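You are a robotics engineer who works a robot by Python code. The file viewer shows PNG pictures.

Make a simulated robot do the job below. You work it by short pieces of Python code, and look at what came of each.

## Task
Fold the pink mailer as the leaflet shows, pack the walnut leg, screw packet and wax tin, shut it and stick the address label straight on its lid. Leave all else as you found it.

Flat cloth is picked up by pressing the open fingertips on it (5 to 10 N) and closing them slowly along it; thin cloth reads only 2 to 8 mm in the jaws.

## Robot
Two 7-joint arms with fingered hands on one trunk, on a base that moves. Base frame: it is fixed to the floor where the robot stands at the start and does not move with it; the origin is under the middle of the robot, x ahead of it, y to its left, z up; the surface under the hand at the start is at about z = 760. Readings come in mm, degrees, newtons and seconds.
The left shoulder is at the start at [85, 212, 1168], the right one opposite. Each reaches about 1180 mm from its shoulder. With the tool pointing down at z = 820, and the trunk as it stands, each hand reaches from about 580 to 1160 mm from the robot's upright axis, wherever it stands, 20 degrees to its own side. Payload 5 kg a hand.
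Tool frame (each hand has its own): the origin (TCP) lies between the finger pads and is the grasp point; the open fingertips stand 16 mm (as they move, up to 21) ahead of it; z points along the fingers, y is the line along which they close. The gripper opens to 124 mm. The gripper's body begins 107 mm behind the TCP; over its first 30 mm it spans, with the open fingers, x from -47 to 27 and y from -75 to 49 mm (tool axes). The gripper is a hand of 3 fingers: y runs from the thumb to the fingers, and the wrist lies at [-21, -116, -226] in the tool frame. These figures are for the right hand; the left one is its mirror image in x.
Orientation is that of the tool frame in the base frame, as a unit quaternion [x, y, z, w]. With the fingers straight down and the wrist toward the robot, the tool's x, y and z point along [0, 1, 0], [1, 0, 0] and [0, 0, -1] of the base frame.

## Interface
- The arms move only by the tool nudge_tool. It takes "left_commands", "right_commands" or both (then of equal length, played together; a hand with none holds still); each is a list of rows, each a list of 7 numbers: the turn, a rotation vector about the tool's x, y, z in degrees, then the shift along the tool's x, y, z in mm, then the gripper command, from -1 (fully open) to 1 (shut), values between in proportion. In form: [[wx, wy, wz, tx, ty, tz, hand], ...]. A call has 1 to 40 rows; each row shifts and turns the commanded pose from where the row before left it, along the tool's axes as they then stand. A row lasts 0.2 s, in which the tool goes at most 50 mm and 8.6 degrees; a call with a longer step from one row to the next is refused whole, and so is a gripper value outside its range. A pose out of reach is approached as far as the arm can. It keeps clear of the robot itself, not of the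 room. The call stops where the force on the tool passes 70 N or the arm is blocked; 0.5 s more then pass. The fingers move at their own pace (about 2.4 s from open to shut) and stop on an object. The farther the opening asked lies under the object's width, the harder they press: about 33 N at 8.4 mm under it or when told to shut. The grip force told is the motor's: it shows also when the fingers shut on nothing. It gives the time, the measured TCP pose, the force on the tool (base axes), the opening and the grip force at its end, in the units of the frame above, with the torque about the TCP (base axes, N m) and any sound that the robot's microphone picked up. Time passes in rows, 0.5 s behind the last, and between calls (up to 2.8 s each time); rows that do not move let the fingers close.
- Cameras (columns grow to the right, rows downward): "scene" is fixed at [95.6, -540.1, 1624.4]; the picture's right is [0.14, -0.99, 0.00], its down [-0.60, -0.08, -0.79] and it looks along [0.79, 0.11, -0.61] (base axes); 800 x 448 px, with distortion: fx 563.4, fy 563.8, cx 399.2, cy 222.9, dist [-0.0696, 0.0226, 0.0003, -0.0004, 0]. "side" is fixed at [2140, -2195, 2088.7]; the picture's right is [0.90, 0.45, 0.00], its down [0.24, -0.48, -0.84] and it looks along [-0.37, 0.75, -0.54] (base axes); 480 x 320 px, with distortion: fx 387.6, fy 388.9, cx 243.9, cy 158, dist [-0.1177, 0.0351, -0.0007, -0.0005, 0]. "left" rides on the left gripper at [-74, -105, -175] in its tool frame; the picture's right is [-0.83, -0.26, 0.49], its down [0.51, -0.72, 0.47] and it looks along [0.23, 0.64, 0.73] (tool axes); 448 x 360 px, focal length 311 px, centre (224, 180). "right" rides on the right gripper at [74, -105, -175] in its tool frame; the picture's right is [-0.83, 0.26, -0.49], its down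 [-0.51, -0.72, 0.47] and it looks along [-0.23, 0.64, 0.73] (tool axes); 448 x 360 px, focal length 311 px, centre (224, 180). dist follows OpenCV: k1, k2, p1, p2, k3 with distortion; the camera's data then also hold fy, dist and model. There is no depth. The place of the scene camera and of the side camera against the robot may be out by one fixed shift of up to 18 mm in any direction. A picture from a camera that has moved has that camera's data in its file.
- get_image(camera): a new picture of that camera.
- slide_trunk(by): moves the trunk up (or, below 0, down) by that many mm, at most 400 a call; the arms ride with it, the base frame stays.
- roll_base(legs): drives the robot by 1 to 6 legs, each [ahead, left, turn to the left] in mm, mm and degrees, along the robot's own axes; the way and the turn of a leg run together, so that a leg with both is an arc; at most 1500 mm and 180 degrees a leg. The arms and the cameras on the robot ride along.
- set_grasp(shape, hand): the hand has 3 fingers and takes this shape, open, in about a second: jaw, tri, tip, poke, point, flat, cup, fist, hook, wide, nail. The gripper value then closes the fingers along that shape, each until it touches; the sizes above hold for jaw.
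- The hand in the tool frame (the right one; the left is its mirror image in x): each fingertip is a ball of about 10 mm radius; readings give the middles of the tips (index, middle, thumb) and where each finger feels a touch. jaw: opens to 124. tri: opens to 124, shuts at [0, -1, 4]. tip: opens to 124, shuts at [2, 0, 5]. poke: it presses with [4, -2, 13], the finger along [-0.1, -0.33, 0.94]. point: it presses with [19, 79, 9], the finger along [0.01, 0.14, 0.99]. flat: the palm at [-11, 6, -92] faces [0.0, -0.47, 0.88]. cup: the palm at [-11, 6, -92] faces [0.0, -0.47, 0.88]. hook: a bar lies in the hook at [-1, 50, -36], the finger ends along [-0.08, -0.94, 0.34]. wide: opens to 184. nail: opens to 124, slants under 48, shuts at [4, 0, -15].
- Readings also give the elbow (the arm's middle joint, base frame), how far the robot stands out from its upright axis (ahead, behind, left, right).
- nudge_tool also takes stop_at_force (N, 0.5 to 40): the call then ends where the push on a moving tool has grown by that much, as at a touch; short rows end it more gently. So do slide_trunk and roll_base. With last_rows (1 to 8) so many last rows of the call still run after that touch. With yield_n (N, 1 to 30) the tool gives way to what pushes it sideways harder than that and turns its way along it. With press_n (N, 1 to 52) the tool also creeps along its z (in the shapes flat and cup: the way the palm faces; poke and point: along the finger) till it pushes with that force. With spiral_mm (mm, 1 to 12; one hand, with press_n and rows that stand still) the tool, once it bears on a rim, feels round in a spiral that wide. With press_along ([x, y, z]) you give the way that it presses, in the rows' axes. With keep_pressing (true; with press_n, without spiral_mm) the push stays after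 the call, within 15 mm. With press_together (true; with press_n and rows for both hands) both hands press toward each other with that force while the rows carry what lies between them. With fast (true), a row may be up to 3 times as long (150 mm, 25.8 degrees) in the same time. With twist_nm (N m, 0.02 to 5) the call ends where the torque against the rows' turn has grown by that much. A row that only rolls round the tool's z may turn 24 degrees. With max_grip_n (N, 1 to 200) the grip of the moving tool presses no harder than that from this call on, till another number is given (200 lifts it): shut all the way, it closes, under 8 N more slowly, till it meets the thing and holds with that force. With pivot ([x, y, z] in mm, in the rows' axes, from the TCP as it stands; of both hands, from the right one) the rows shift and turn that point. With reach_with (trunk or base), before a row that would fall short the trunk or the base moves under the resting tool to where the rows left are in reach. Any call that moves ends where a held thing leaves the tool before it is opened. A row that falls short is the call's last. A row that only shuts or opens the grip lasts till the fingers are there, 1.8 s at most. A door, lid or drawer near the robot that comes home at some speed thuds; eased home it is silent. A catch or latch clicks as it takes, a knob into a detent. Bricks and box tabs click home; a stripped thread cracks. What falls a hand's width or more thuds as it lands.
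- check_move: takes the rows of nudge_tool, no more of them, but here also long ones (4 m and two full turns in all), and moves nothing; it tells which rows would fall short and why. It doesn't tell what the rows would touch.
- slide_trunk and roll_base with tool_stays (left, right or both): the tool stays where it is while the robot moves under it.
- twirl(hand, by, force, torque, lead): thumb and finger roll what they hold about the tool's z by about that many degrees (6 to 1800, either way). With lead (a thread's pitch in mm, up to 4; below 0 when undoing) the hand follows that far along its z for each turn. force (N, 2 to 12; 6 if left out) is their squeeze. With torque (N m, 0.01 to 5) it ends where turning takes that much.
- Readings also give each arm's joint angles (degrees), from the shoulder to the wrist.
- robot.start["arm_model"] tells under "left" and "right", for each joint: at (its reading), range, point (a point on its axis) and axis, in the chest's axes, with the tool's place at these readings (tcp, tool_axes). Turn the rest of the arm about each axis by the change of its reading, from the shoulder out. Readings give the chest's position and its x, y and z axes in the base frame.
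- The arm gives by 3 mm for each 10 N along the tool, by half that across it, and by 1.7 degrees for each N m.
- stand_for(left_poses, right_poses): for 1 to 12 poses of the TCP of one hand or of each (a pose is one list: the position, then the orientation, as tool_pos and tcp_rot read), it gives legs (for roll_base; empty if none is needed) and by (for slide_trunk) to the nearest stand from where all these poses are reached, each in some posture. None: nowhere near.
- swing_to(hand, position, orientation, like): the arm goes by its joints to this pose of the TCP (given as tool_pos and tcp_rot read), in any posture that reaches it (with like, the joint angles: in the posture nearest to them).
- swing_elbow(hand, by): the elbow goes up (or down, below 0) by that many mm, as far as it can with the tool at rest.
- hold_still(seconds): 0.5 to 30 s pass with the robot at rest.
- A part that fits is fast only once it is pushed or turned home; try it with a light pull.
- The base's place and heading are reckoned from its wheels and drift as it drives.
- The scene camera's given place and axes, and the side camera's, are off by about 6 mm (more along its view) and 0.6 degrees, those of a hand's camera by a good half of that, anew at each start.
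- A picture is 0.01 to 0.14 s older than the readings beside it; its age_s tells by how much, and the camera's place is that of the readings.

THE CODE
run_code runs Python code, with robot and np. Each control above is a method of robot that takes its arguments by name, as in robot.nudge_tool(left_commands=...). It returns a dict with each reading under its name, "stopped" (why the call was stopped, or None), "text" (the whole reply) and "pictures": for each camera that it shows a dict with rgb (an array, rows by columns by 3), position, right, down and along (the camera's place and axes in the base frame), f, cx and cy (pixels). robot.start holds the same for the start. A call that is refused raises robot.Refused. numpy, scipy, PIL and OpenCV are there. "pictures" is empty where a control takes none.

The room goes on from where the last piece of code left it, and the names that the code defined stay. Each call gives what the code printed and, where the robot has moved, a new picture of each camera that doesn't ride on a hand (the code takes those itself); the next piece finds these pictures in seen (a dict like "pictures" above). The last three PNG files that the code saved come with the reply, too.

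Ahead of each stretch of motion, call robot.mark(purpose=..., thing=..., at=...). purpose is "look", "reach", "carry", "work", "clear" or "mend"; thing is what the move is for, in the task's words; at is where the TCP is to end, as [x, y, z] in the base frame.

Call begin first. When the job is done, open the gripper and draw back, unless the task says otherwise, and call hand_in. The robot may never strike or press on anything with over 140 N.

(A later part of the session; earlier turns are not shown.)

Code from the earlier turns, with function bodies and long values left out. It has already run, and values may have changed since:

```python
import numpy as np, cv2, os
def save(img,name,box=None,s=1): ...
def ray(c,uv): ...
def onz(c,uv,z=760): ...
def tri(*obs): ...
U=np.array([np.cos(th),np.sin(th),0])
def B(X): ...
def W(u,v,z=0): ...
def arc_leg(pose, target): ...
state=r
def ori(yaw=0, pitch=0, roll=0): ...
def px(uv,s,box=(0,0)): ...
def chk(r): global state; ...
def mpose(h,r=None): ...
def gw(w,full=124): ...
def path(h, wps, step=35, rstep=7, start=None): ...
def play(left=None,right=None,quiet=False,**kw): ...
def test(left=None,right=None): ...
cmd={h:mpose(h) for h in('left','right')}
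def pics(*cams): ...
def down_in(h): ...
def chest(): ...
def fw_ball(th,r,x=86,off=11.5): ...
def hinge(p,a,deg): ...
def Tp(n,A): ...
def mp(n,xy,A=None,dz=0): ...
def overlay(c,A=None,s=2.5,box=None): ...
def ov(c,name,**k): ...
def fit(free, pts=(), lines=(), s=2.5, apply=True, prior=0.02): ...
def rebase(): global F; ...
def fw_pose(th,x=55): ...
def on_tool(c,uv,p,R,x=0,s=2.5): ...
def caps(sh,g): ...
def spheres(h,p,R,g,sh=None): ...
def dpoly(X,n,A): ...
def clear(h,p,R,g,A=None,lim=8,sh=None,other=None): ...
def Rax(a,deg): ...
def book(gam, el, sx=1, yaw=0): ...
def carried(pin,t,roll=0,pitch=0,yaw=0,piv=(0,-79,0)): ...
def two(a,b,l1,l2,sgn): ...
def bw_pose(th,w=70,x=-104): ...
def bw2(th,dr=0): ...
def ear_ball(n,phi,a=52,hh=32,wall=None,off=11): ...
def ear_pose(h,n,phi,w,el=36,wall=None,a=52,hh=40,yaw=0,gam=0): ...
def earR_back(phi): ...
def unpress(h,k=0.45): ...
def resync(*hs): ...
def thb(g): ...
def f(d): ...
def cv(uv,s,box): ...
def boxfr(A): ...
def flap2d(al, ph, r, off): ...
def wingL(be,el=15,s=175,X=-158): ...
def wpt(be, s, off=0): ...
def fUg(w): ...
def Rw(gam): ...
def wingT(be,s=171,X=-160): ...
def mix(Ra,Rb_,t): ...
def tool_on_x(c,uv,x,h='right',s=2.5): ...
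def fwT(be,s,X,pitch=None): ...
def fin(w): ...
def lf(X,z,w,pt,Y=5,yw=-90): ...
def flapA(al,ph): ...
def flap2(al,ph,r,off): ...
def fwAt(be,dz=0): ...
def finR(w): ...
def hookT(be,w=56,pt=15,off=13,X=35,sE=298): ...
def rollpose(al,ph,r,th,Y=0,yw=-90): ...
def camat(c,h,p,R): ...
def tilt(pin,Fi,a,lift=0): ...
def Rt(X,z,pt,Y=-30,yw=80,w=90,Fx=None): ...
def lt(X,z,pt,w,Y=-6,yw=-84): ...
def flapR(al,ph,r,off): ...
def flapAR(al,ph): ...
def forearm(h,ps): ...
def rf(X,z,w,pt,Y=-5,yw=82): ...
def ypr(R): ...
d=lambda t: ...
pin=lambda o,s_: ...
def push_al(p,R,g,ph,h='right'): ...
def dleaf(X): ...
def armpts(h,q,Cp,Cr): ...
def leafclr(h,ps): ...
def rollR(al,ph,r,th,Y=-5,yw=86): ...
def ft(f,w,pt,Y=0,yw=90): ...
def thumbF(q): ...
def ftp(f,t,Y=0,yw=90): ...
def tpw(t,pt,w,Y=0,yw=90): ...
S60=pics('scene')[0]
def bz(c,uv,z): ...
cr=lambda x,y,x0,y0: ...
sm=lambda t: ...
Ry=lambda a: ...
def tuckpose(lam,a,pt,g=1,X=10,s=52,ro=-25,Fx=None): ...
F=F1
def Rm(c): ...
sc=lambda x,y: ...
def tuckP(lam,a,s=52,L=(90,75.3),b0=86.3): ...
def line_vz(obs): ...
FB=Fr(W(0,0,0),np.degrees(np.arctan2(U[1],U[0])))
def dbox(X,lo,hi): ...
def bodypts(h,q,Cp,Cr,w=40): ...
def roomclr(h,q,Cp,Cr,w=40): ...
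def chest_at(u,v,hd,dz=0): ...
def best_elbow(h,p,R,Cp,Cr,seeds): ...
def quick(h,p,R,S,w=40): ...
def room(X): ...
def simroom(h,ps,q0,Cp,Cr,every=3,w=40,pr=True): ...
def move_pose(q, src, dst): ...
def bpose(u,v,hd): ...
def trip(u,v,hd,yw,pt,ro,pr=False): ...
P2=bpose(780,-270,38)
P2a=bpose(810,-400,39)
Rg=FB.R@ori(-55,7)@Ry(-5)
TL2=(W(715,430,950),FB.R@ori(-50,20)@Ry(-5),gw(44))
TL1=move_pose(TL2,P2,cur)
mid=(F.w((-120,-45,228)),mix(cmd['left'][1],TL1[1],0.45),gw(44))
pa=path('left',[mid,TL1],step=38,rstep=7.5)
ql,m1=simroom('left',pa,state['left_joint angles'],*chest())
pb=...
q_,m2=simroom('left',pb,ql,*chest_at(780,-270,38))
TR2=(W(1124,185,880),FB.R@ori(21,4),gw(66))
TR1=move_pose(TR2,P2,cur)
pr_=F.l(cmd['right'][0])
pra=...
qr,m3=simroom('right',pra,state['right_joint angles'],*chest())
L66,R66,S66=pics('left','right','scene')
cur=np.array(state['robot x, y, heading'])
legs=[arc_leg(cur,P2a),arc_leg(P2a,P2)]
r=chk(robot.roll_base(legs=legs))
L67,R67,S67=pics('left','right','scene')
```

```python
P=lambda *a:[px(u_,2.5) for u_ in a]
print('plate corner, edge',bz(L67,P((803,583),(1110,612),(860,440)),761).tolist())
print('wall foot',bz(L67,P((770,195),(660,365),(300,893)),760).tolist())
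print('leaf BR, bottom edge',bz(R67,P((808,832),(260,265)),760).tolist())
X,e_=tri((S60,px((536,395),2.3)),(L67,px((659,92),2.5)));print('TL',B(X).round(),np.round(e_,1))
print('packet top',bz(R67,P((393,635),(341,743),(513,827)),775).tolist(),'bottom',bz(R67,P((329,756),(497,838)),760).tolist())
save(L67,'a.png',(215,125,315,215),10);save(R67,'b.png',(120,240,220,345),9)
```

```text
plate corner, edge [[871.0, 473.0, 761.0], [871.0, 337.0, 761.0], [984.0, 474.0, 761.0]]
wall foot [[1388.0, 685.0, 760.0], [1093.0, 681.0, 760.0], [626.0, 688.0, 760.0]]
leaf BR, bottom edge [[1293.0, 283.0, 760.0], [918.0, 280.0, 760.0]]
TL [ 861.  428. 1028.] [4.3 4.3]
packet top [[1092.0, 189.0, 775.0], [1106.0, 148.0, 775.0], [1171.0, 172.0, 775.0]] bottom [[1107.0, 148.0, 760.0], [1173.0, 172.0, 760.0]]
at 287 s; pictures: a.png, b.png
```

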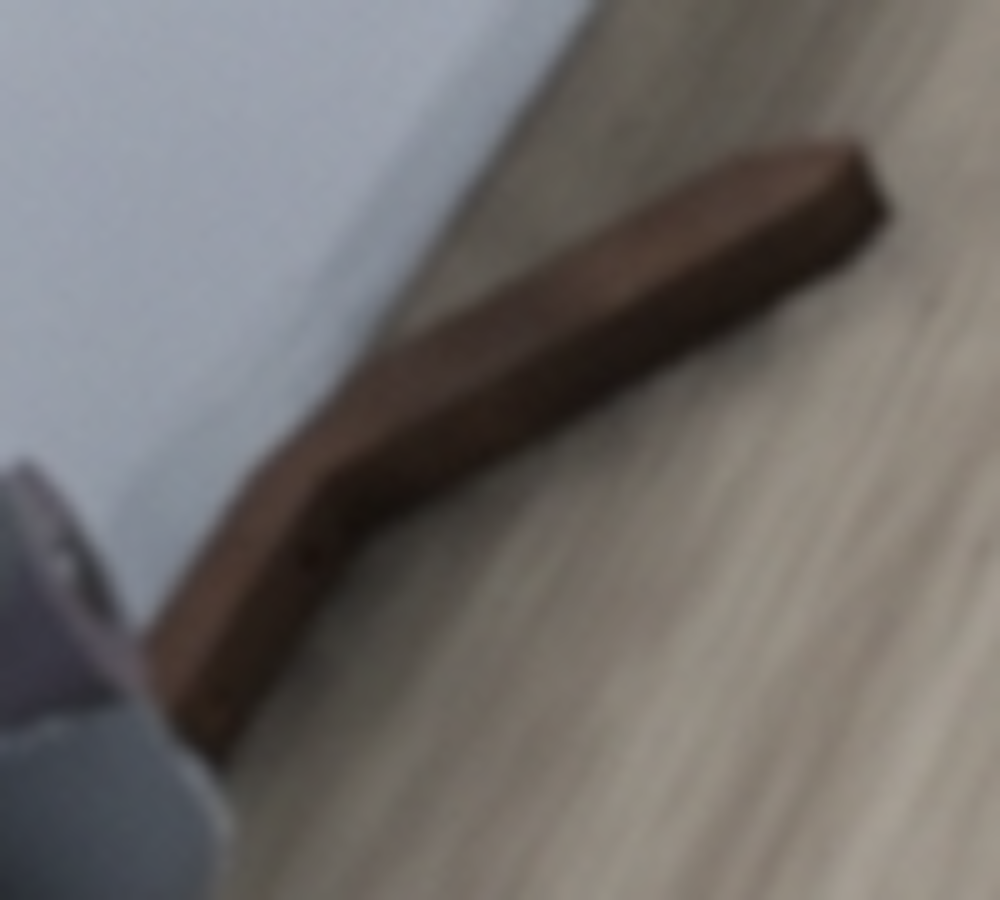

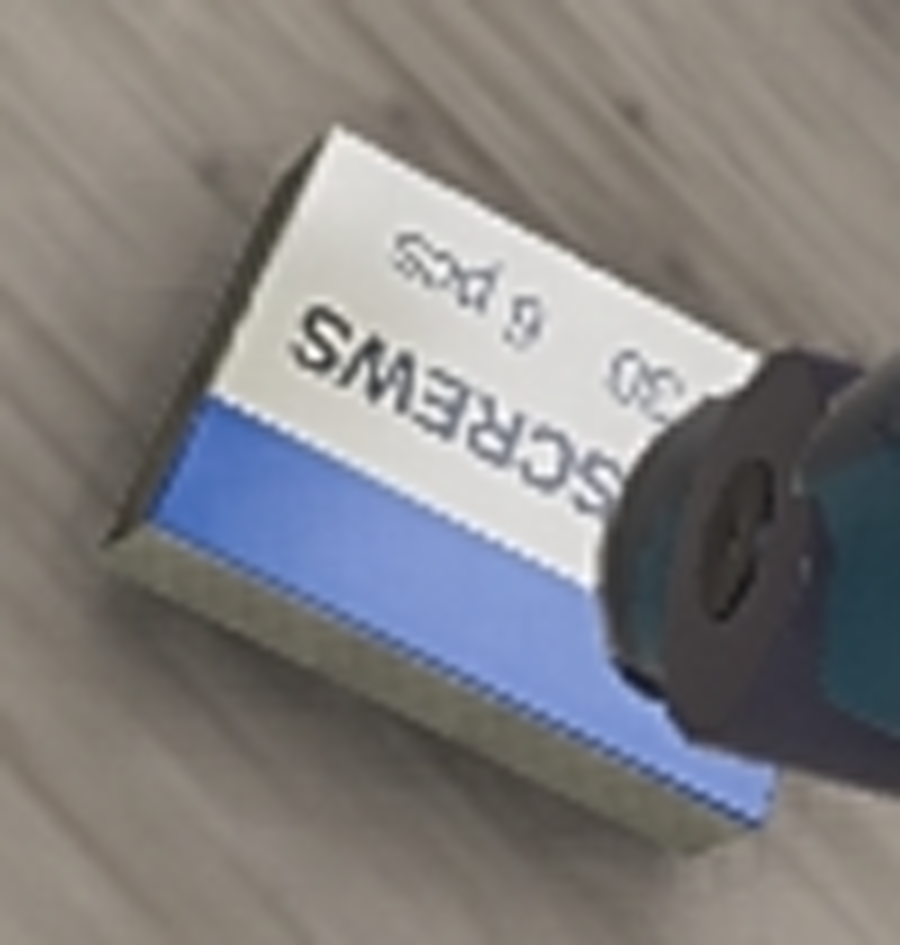

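```python
C10=lambda *a:[(215+(x+.5)/10-.5,125+(y+.5)/10-.5) for x,y in a]
print('bottom front',bz(L67,C10((222,765),(362,535),(600,412),(850,268),(890,210)),760).tolist())
for z in(775,778):
    print(z,'top front',bz(L67,C10((178,715),(328,478),(590,328),(825,195),(860,147)),z).tolist(),'top back',bz(L67,C10((148,635),(255,478),(385,352),(560,252),(732,157),(845,138)),z).tolist())
drift=W(6,-11,0)
_room=room
def room(X):
    X=np.atleast_2d(X)-drift;d_=_room(X);d_['gus']=dbox(B(X),(970,380,760),(1190,485,930));return d_
Cc=chest()
pb=path('left',[(W(790,515,890),FB.R@ori(-55,14)@Ry(-5)),(W(862,570,845),Rg),(W(952,587,812),Rg),(W(1012,604,802),Rg),(W(1040,617,798),Rg),(W(1040,617,772),Rg)],step=40)
q_,m2=simroom('left',pb,state['left_joint angles'],*Cc);print(m2)
```

```text
bottom front [[926.0, 657.0, 760.0], [988.0, 659.0, 760.0], [1021.0, 619.0, 760.0], [1059.0, 580.0, 760.0], [1077.0, 578.0, 760.0]]
775 top front [[924.0, 657.0, 775.0], [989.0, 659.0, 775.0], [1028.0, 617.0, 775.0], [1063.0, 580.0, 775.0], [1077.0, 579.0, 775.0]] top back [[946.0, 678.0, 775.0], [990.0, 678.0, 775.0], [1027.0, 666.0, 775.0], [1054.0, 637.0, 775.0], [1080.0, 608.0, 775.0], [1081.0, 583.0, 775.0]]
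778 top front [[922.0, 653.0, 778.0], [985.0, 655.0, 778.0], [1024.0, 614.0, 778.0], [1059.0, 578.0, 778.0], [1073.0, 576.0, 778.0]] top back [[942.0, 674.0, 778.0], [986.0, 674.0, 778.0], [1023.0, 662.0, 778.0], [1050.0, 633.0, 778.0], [1075.0, 605.0, 778.0], [1076.0, 580.0, 778.0]]
   0 [731.0, 446.0, 932.0] [145, 77, -131, 122, 69, -18, 25] 0.0 elbow [208.0, 138.0, 1237.0] {}
   3 [790.0, 515.0, 890.0] [139, 62, -131, 107, 88, -14, 11] 0.0 elbow [296.0, 230.0, 1265.0] {}
   6 [862.0, 570.0, 845.0] [132, 48, -126, 93, 98, -18, 6] 0.0 elbow [398.0, 297.0, 1254.0] {'leaf': 52, 'sill': 59}
   9 [952.0, 587.0, 812.0] [128, 36, -126, 84, 96, -15, 12] 0.0 elbow [489.0, 330.0, 1238.0] {'leaf': 34, 'sill': 50, 'wall': 54}
   12 [1040.0, 617.0, 798.0] [121, 26, -120, 71, 102, -19, 7] 0.0 elbow [572.0, 343.0, 1199.0] {'leaf': 26, 'gus': 13, 'sill': 25, 'wall': 24}
   13 [1040.0, 617.0, 772.0] [119, 26, -120, 69, 103, -18, 5] 0.0 elbow [578.0, 343.0, 1182.0] {'leaf': 23, 'gus': -3, 'sill': 39, 'wall': 24, 'bench': 52}
{'leaf': 23, 'gus': -3, 'sill': 25, 'wall': 24, 'bench': 52, 'disp': 229}
at 287 s; pictures: none, as the robot has not moved
```

```python
o=np.array(L67['position'])
for uv in((865,470),(863,268)):
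    dk=ray(L67,px(uv,2.5))[0];t=(984-o@U)/(dk@U);print('gusset edge',B(o+t*dk).round())
def room(X):
    X=np.atleast_2d(X)-drift;d_=_room(X);Y=B(X);a=np.array([485,760.]);b=np.array([428,1010.])
    t=np.clip((Y[:,1:]-a)@(b-a)/((b-a)@(b-a)),0,1);d_['gus']=np.hypot(np.maximum(np.maximum(970-Y[:,0],Y[:,0]-1190),0),np.linalg.norm(Y[:,1:]-a-t[:,None]*(b-a),axis=1));return d_
for yw,pt,ro,G in((-51,2,-5,(1037,630)),(-51,2,-10,(1037,630)),(-53,2,-8,(1037,630)),(-51,3,-12,(1041,626)),(-51,2,-8,(1033,635))):
    Rg=FB.R@ori(yw,pt)@Ry(ro)
    pb=path('left',[(W(790,515,890),FB.R@ori(-55,14)@Ry(ro)),(W(862,572,845),FB.R@ori(-55,8)@Ry(ro)),(W(950,590,815),FB.R@ori(-54,5)@Ry(ro)),(W(1008,612,803),Rg),(W(*G,799),Rg),(W(*G,777),Rg)],step=40)
    q_,m2=simroom('left',pb,state['left_joint angles'],*Cc,w=54,pr=False);print(yw,pt,ro,G,m2,q_.round())
```

```text
gusset edge [984. 478. 735.]
gusset edge [984. 437. 879.]
-51 2 -5 (1037, 630) {'leaf': 26, 'gus': 45, 'sill': 6, 'wall': 1, 'bench': 53, 'disp': 229} [ 121.   23. -121.   65.  104.  -23.    9.]
-51 2 -10 (1037, 630) {'leaf': 37, 'gus': 60, 'sill': -5, 'wall': -2, 'bench': 52, 'disp': 244} [ 118.   24. -118.   63.  115.  -25.   -2.]
-53 2 -8 (1037, 630) {'leaf': 32, 'gus': 57, 'sill': -4, 'wall': 0, 'bench': 53, 'disp': 238} [ 118.   24. -117.   63.  112.  -26.   -2.]
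-51 3 -12 (1041, 626) {'leaf': 42, 'gus': 65, 'sill': -2, 'wall': 0, 'bench': 53, 'disp': 245} [ 118.   25. -117.   63.  118.  -24.   -4.]
-51 2 -8 (1033, 635) {'leaf': 32, 'gus': 54, 'sill': -5, 'wall': -5, 'bench': 53, 'disp': 238} [ 119.   24. -118.   63.  111.  -25.    1.]
at 287 s; pictures: none, as the robot has not moved
```

```python
def handclr(h,p,R,g,wall=686):
    nm,X,rr=spheres(h,p,R,g);Xw=np.array([F.w(x) for x in X]);d_=room(Xw);d_['wall']=wall-B(Xw)[:,1]
    return {k:(int((v-rr).min()),nm[int((v-rr).argmin())]) for k,v in d_.items() if k!='disp'}
leg_pt=lambda a,c=1191.3:(c*0.74+a*0.673,c*0.673-a*0.74)
for yw,pt,ro,a in((-51,2,-8,250),(-51,2,-5,250),(-51,2,-8,258),(-50,3,-10,254),(-53,2,-5,254)):
    G=leg_pt(a);Rg=FB.R@ori(yw,pt)@Ry(ro)
    pb=path('left',[(W(790,515,890),FB.R@ori(-55,14)@Ry(ro)),(W(862,572,845),FB.R@ori(-55,8)@Ry(ro)),(W(950,590,815),FB.R@ori(-54,5)@Ry(ro)),(W(1015,606,802),Rg),(W(*G,798),Rg),(W(*G,777),Rg)],step=40)
    q_,m2=simroom('left',pb,state['left_joint angles'],*Cc,w=50,pr=False);print(yw,pt,ro,np.round(G),'arm leaf',m2['leaf'],'hover',handclr('left',*pb[-2][:2],gw(50)),'down',handclr('left',*pb[-1][:2],gw(50)))
```

```text
-51 2 -8 [1050.  617.] arm leaf 25 hover {'leaf': (77, 'cam'), 'gus': (63, 'cam'), 'sill': (-2, 'wrist'), 'wall': (5, 'middle'), 'bench': (21, 'thumb')} down {'leaf': (86, 'wrist'), 'gus': (59, 'cam'), 'sill': (9, 'wrist'), 'wall': (5, 'middle'), 'bench': (0, 'thumb')}
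-51 2 -5 [1050.  617.] arm leaf 18 hover {'leaf': (72, 'cam'), 'gus': (55, 'cam'), 'sill': (4, 'wrist'), 'wall': (7, 'middle'), 'bench': (21, 'thumb')} down {'leaf': (77, 'wrist'), 'gus': (51, 'cam'), 'sill': (14, 'wrist'), 'wall': (7, 'middle'), 'bench': (0, 'thumb')}
-51 2 -8 [1055.  611.] arm leaf 20 hover {'leaf': (72, 'cam'), 'gus': (58, 'cam'), 'sill': (3, 'wrist'), 'wall': (11, 'middle'), 'bench': (21, 'thumb')} down {'leaf': (80, 'wrist'), 'gus': (53, 'cam'), 'sill': (13, 'wrist'), 'wall': (11, 'middle'), 'bench': (0, 'thumb')}
-50 3 -10 [1053.  614.] arm leaf 25 hover {'leaf': (77, 'cam'), 'gus': (62, 'cam'), 'sill': (1, 'wrist'), 'wall': (7, 'middle'), 'bench': (21, 'thumb')} down {'leaf': (85, 'wrist'), 'gus': (58, 'cam'), 'sill': (13, 'wrist'), 'wall': (7, 'middle'), 'bench': (0, 'thumb')}
-53 2 -5 [1053.  614.] arm leaf 18 hover {'leaf': (71, 'cam'), 'gus': (54, 'cam'), 'sill': (3, 'wrist'), 'wall': (11, 'middle'), 'bench': (21, 'thumb')} down {'leaf': (78, 'wrist'), 'gus': (50, 'cam'), 'sill': (13, 'wrist'), 'wall': (11, 'middle'), 'bench': (0, 'thumb')}
at 287 s; pictures: none, as the robot has not moved
```

```python
Rg=FB.R@ori(-51,2)@Ry(-5)
pb=path('left',[(W(790,512,890),FB.R@ori(-54,14)@Ry(-5),gw(52)),(W(862,568,845),FB.R@ori(-55,8)@Ry(-5)),(W(950,586,815),FB.R@ori(-54,5)@Ry(-5))],step=36)
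Rk=FB.R@ori(20.3,2)
pk=path('right',[(W(1131.5,180.5,805),Rk,gw(64),len(pb))])
test(pb,pk)
robot.mark(purpose='reach',thing='walnut leg',at=list(map(float,W(1052,614,777))))
r=play(pb,pk);print(B(np.array(r['left_elbow'])).round(),roomclr('left',np.array(r['left_joint angles']),*chest()))
L68,R68,S68=pics('left','right','scene');save(L68,'a.png',None,2.5);save(R68,'b.png',None,2.5);save(S68,'c.png',(40,60,340,300),3.6)
```

```text
check(10 rows): every row is in reach
left fingertips at the last pose, as now bent (base frame): [[1146.0, -25.0, 815.0], [1146.0, 0.0, 813.0], [1082.0, -20.0, 810.0]]
right fingertips at the last pose, as now bent (base frame): [[1051.0, -412.0, 802.0], [1074.0, -418.0, 802.0], [1042.0, -499.0, 800.0]]
left pos [-653.3  270.7   54.7] cmd [-651.7  272.3   53. ] rot err 0.1 F [-0.7 -0.5 -0.2] w 49.6 gf 0.1 q [124, 38, -119, 85, 91, -22, 15]
right pos [-458.1 -128.    44.8] cmd [-456.9 -127.    43. ] rot err 0.3 F [-0.9  0.7  0.2] w 64.1 gf 0.1 q [97, 71, -92, 133, 46, -44, 36]
[ 474.  328. 1215.] {'leaf': 29, 'gus': 71, 'sill': 49, 'wall': 55, 'bench': 94, 'disp': 236}
at 290 s; pictures: scene, side, a.png, b.png, c.png
```

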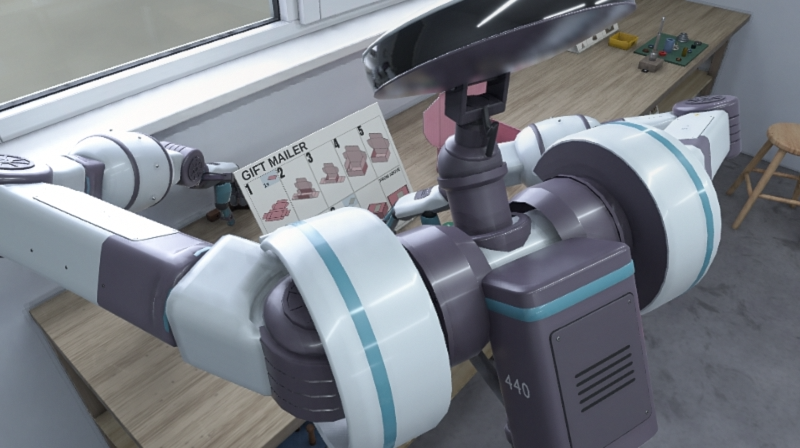

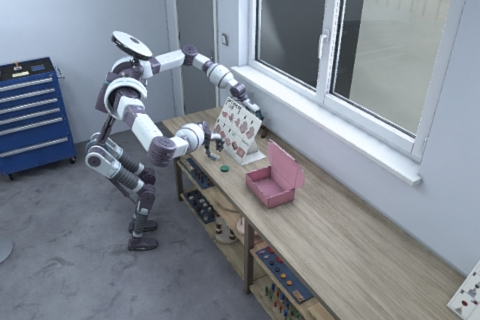

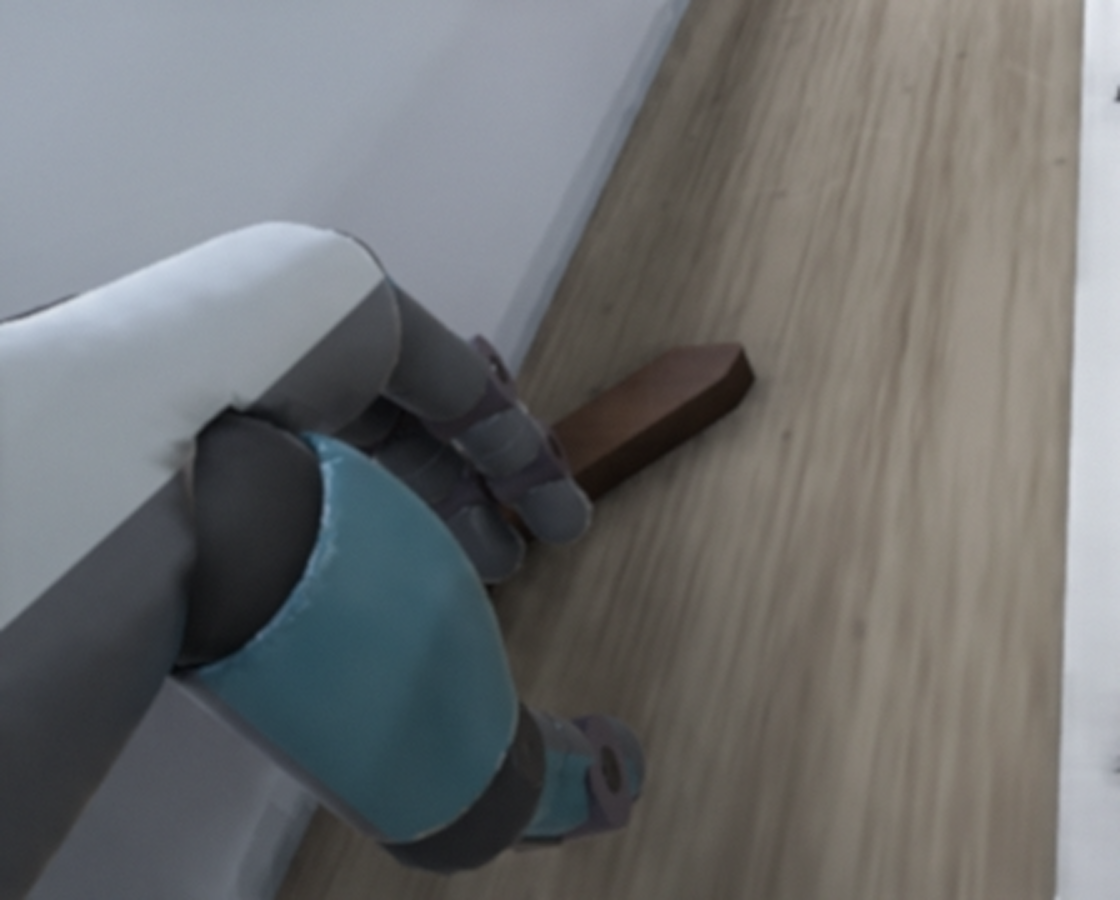

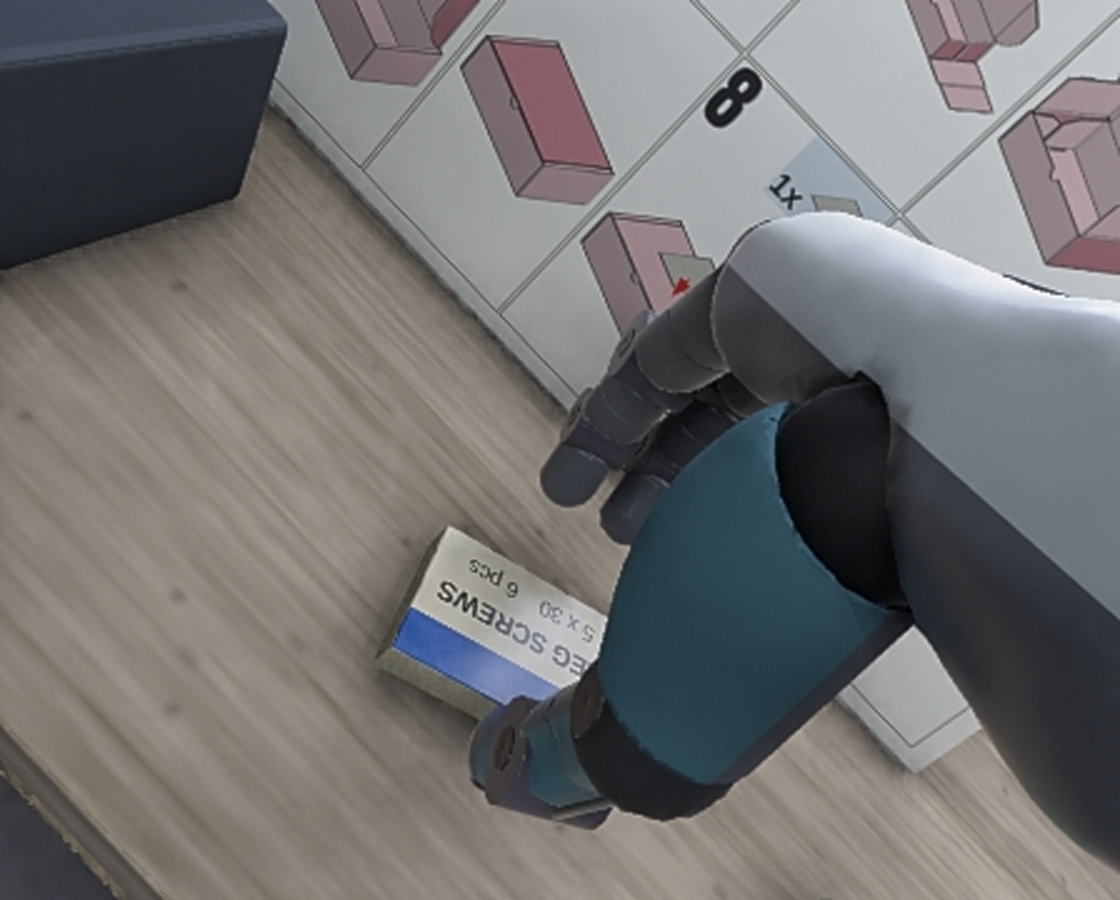

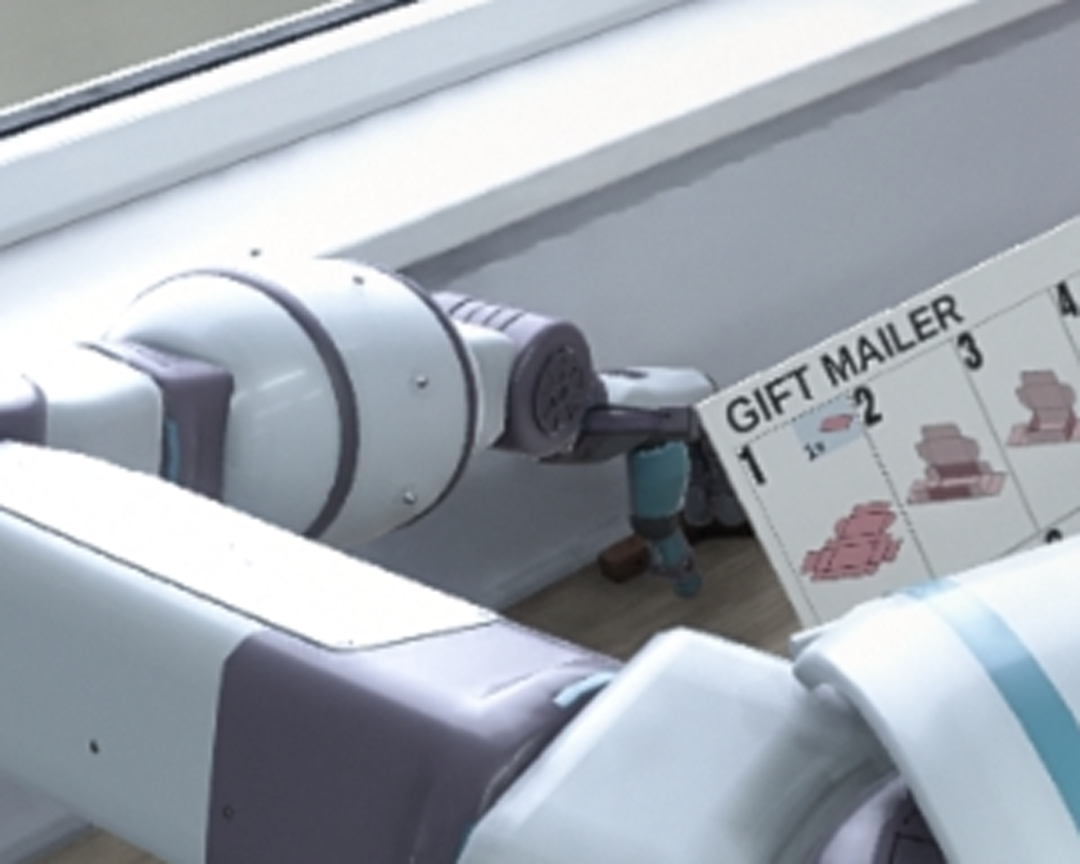

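```python
b1=onz(L68,np.array(P((597,498),(735,408),(755,380))),760);t1=onz(L68,np.array(P((578,474),(722,380),(742,345),(668,350),(555,425))),775)
for X in list(B(b1))+list(B(t1)): print(X.round(1),'c %.1f a %.1f'%(X[0]*.74+X[1]*.673,X[0]*.673-X[1]*.74))
print('wall',bz(L68,P((690,2),(520,370),(280,890)),760).tolist())
print('packet top',B(onz(R68,np.array(P((448,527),(392,647),(604,615))),775)).round(1).tolist(),'bottom',B(onz(R68,np.array(P((376,664),(478,717))),760)).round(1).tolist())
```

```text
[1019.4  624.2  760. ] c 1174.4 a 224.1
[1062.9  578.5  760. ] c 1175.8 a 287.2
[1076.4  573.7  760. ] c 1182.6 a 299.9
[1020.6  625.8  775. ] c 1176.4 a 223.8
[1064.4  579.3  775. ] c 1177.6 a 287.6
[1081.2  575.6  775. ] c 1187.5 a 301.7
[1080.7  606.2  775. ] c 1207.7 a 278.8
[1043.4  645.5  775. ] c 1206.6 a 224.5
wall [[1403.0, 691.0, 760.0], [1087.0, 691.0, 760.0], [858.0, 691.0, 760.0]]
packet top [[1093.0, 188.2, 775.0], [1107.6, 147.1, 775.0], [1149.1, 209.2, 775.0]] bottom [[1108.1, 147.5, 760.0], [1140.9, 159.3, 760.0]]
at 290 s; pictures: none, as the robot has not moved
```

```python
G=leg_pt(252,1191.5)
pb=path('left',[(W(985,594,808),Rg,gw(50)),(W(1018,604,802),Rg),(W(*G,799),Rg),(W(*G,787),Rg),(W(*G,777.5),Rg)],step=40)
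pk=path('right',[(W(1133.2,179.5,790),Rk,gw(62),3),(W(1133.2,179.5,777.5),Rk,gw(62),2)])
r=play(pb,pk);print(B(mpose('left')[0]).round(1),B(mpose('right')[0]).round(1),roomclr('left',np.array(r['left_joint angles']),*chest()))
L69,R69,S69=pics('left','right','scene');save(L69,'a.png',None,2.5);save(R69,'b.png',None,2.5);save(S69,'c.png',(40,60,340,300),3.6)
```

```text
left pos [-551.6  303.3   16.6] cmd [-551.4  305.    15.5] rot err 0.3 F [-0.6 -0.3 -0.1] w 50.0 gf 0.0 q [118, 24, -116, 68, 94, -26, 16]
right pos [-454.8 -128.5   15.9] cmd [-455.2 -127.9   15.5] rot err 0.3 F [ 0.3 -0.1  0.5] w 61.4 gf 0.1 q [94, 70, -92, 131, 43, -42, 37]
[1051.1  613.7  778.6] [1133.6  178.9  777.9] {'leaf': 15, 'gus': 38, 'sill': 30, 'wall': 22, 'bench': 54, 'disp': 249}
at 291 s; pictures: scene, side, a.png, b.png, c.png
```

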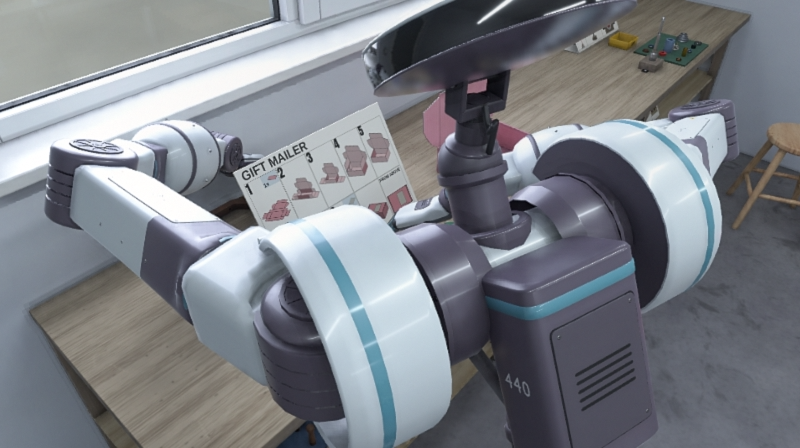

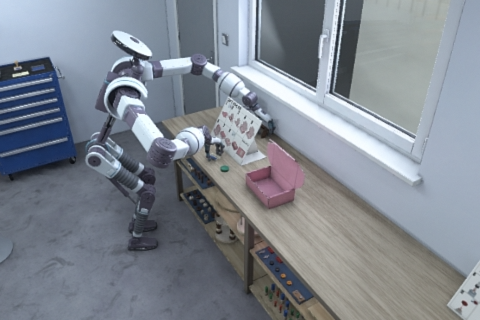

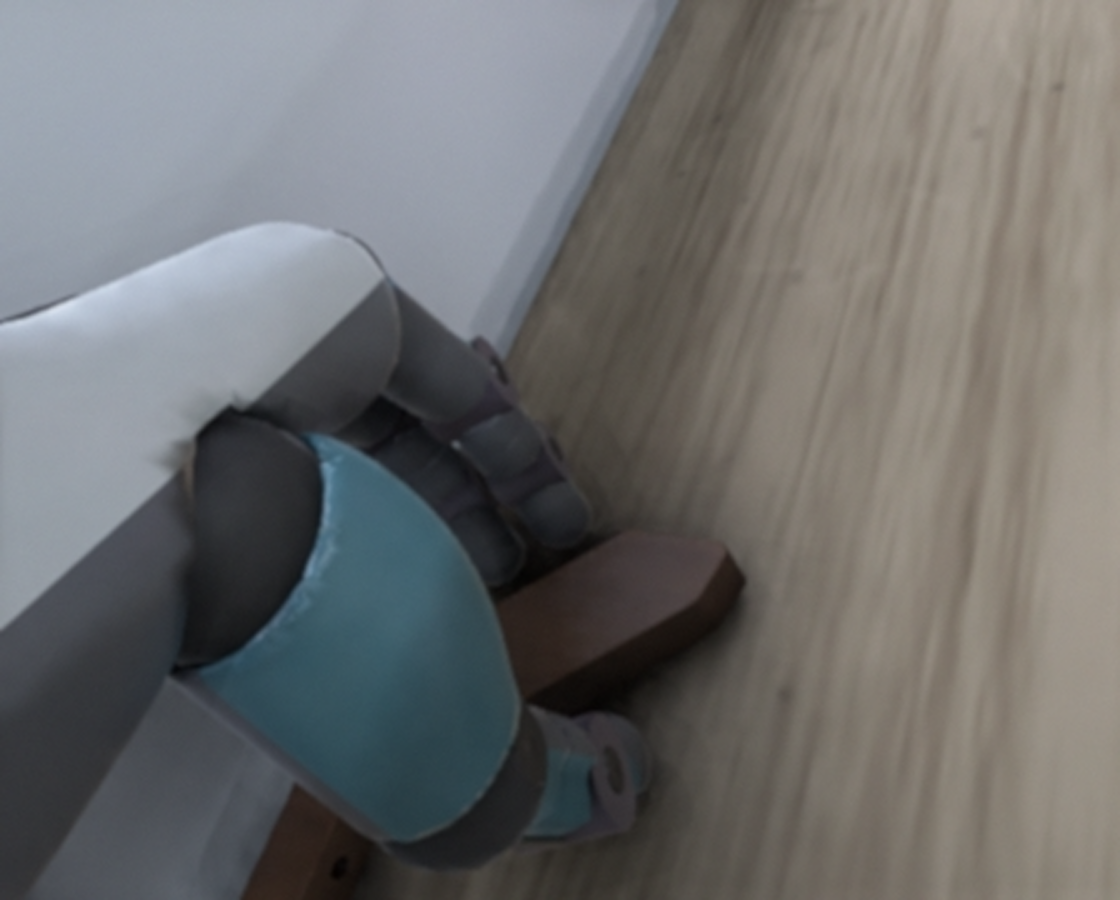

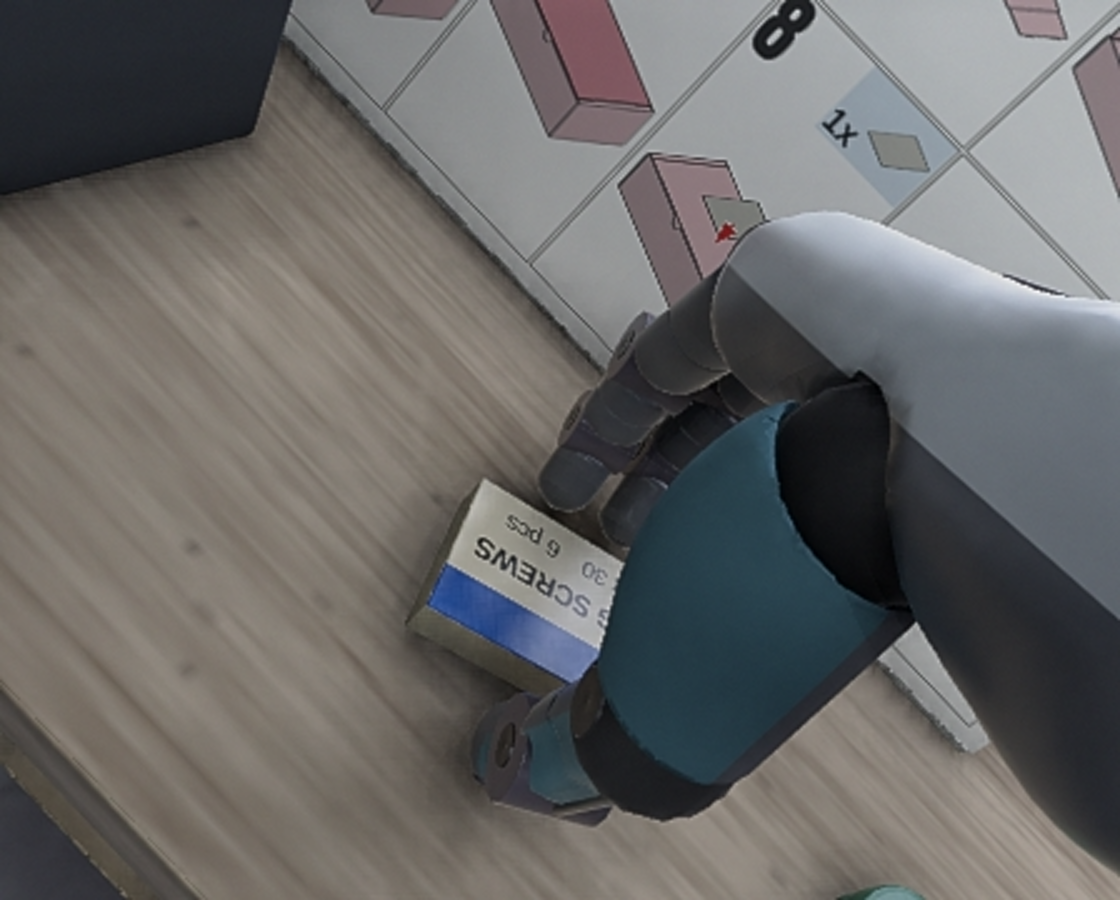

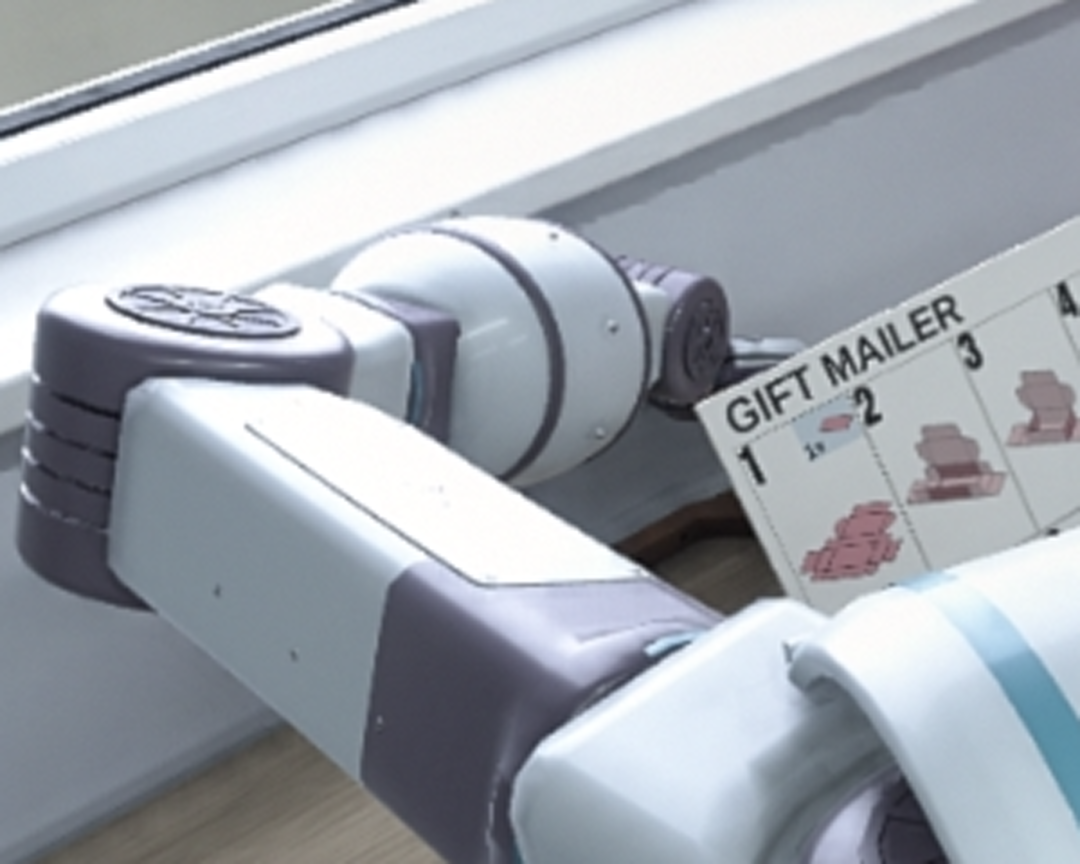

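```python
lq=(W(*G,775.5),Rg);rq=(W(1133.2,179.5,775.5),Rk)
r=play([(*lq,gw(44))]+[(*lq,1)]*5,[(*rq,gw(56))]+[(*rq,1)]*5,max_grip_n=22)
print(B(mpose('left')[0]).round(1),B(mpose('right')[0]).round(1),r['left_fingertips'],r['right_fingertips'])
L70,R70=pics('left','right');save(L70,'a.png',None,2);save(R70,'b.png',None,2)
```

```text
>> left_touch: [[-9.1, 11.9, 4.8], [15.2, 11.5, 4.9], [0.4, -17.9, 4.0]]
>> right_touch: [[7.5, 20.8, 4.6], [-15.9, 21.5, 4.1], [-0.2, -25.6, 5.0]]
left pos [-552.4  303.4   15.4] cmd [-551.4  305.    13.5] rot err 0.3 F [-1.2  0.9  1. ] w 23.3 gf 22.1 q [118, 24, -116, 68, 94, -26, 16]
right pos [-456.  -128.8   15.3] cmd [-455.2 -127.9   13.5] rot err 0.2 F [0.4 0.4 2.3] w 38.2 gf 21.9 q [94, 70, -92, 131, 43, -42, 36]
[1050.3  613.8  777.4] [1132.3  178.7  777.3] [[-8.6, 18.6, 5.1], [14.6, 19.0, 5.5], [0.3, -25.8, 2.9]] [[8.5, 28.0, 5.9], [-15.7, 27.3, 3.5], [0.6, -31.7, 3.1]]
at 295 s; pictures: scene, side, a.png, b.png
```

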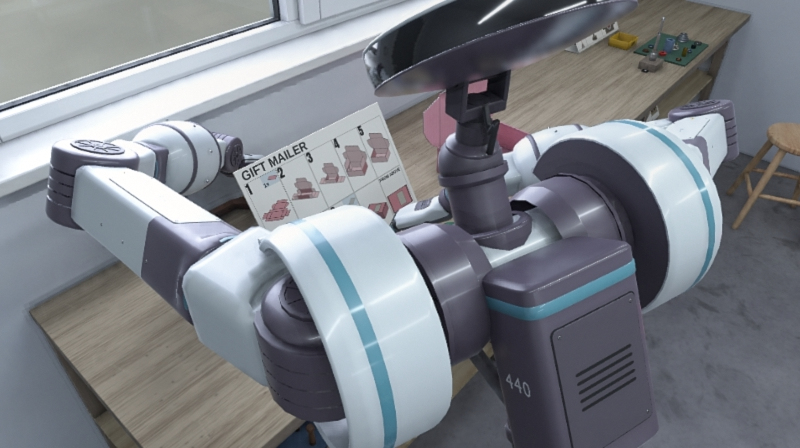

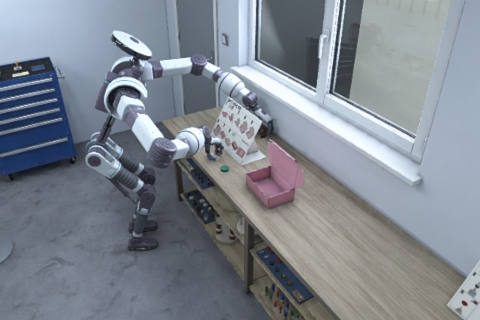

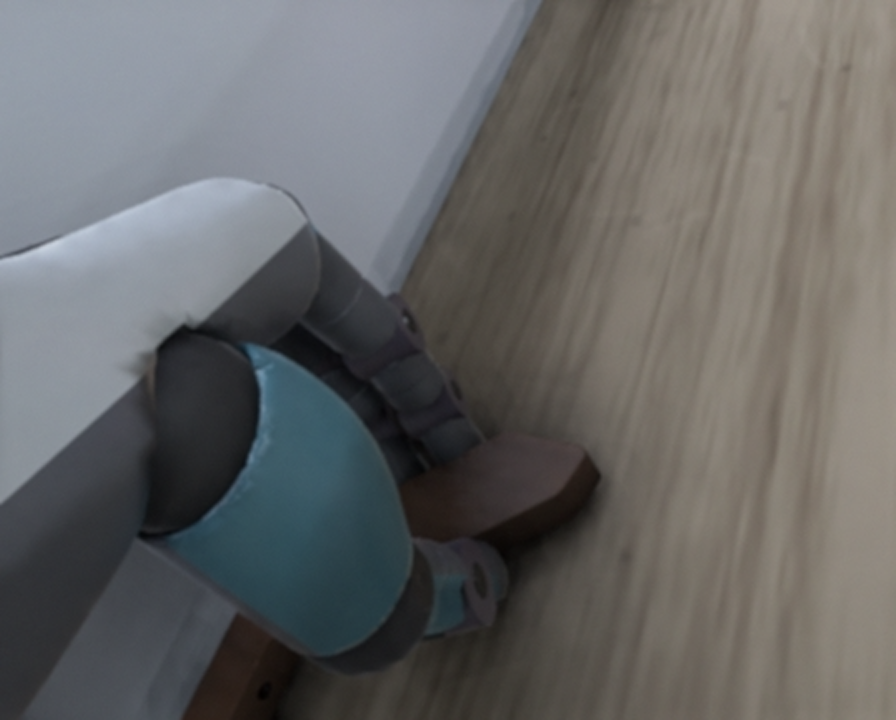

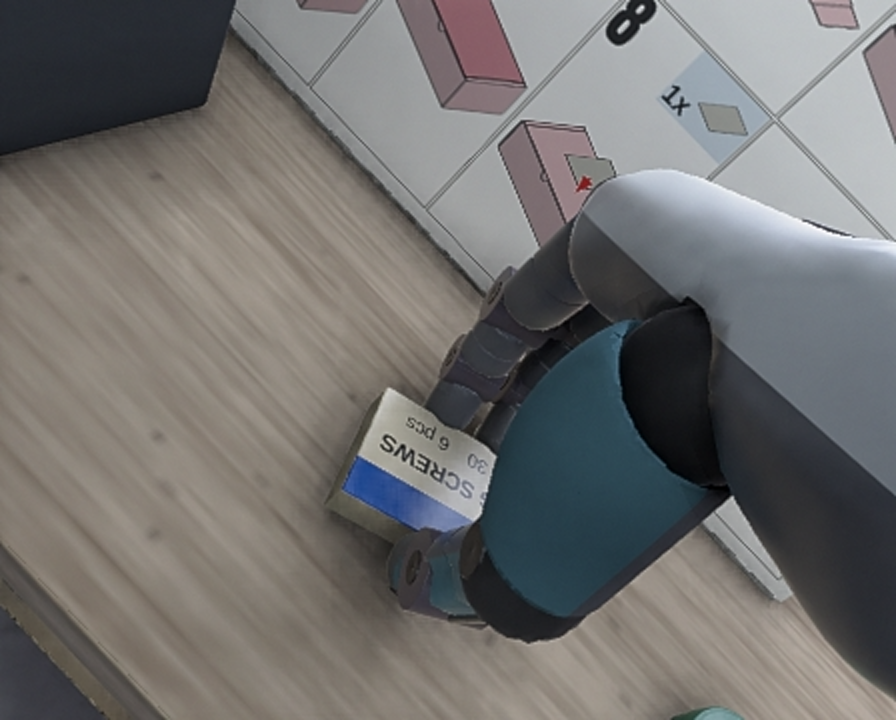

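```python
pL,RL=mpose('left');pR,RR=mpose('right')
outline=np.array([(916,657),(988,659),(1063,578.5),(1078,574),(1081,606),(1027,666),(990,678),(916,677)],float)
# the jaws turned the leg about 3 degrees clockwise
c0=np.array(G);th=np.radians(-3.3);outline=(outline-c0)@np.array([[np.cos(th),np.sin(th)],[-np.sin(th),np.cos(th)]])+c0+np.array([-2.2,-2])
legT=np.array([RL.T@(W(u_,v_,z_)-pL) for z_ in(775,760) for u_,v_ in outline]);print(legT[:8].round())
pk_c=np.array([1133.2,179.5]);e1=np.array([np.cos(np.radians(20.3)),np.sin(np.radians(20.3))]);e2=np.array([-e1[1],e1[0]])
pkT=np.array([RR.T@(W(*(pk_c+35*a*e1+22*b*e2-2*e2),z_)-pR) for z_ in(775,760) for a,b in((-1,-1),(1,-1),(1,1),(-1,1))])
TL3=(W(720,420,940),FB.R@ori(-45,8)@Ry(-3),1)
pb=path('left',[(W(G[0]-2,G[1]-3,785),Rg,1),(W(1035,605,797),Rg),(W(950,584,815),FB.R@ori(-53,4)@Ry(-5)),(W(862,566,845),FB.R@ori(-54,6)@Ry(-5)),(W(785,510,890),FB.R@ori(-51,8)@Ry(-5)),TL3],step=36)
q_,m2=simroom('left',pb,state['left_joint angles'],*chest(),w=30,pr=False);print(m2)
pk=path('right',[(W(1133,179,790),Rk,1,2),(W(1126,182,890),Rk,1,6)])
robot.mark(purpose='carry',thing='walnut leg',at=list(map(float,TL3[0])))
r=play(pb,pk)
L71,R71=pics('left','right');save(L71,'a.png',None,2);save(R71,'b.png',None,2)
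```

```text
[[122. -73. -11.]
 [ 75. -19.  -5.]
 [-34. -17.   5.]
 [-48.  -9.   6.]
 [-26.  14.   5.]
 [ 54.  15.  -2.]
 [ 88.  -4.  -5.]
 [137. -60. -12.]]
{'leaf': 15, 'gus': 32, 'sill': 28, 'wall': 24, 'bench': 61, 'disp': 231}
>> left_touch: [[-9.3, 11.4, 4.7], [14.6, 11.9, 3.2], [-1.0, -18.1, 3.8]]
>> right_touch: [[7.8, 21.5, 4.9], [-15.6, 20.8, 3.9], [-0.1, -24.8, 4.5]]
left pos [-877.8   95.5  178. ] cmd [-876.1   98.8  178. ] rot err 0.2 F [-0.8  0.3 -0.5] w 23.2 gf 22.1 q [139, 78, -120, 126, 65, -38, 35]
right pos [-463.7 -126.6  129.3] cmd [-462.5 -125.7  128. ] rot err 0.2 F [-0.4  1.6  0. ] w 38.1 gf 21.7 q [104, 72, -88, 137, 57, -50, 33]
at 299 s; pictures: scene, side, a.png, b.png
```

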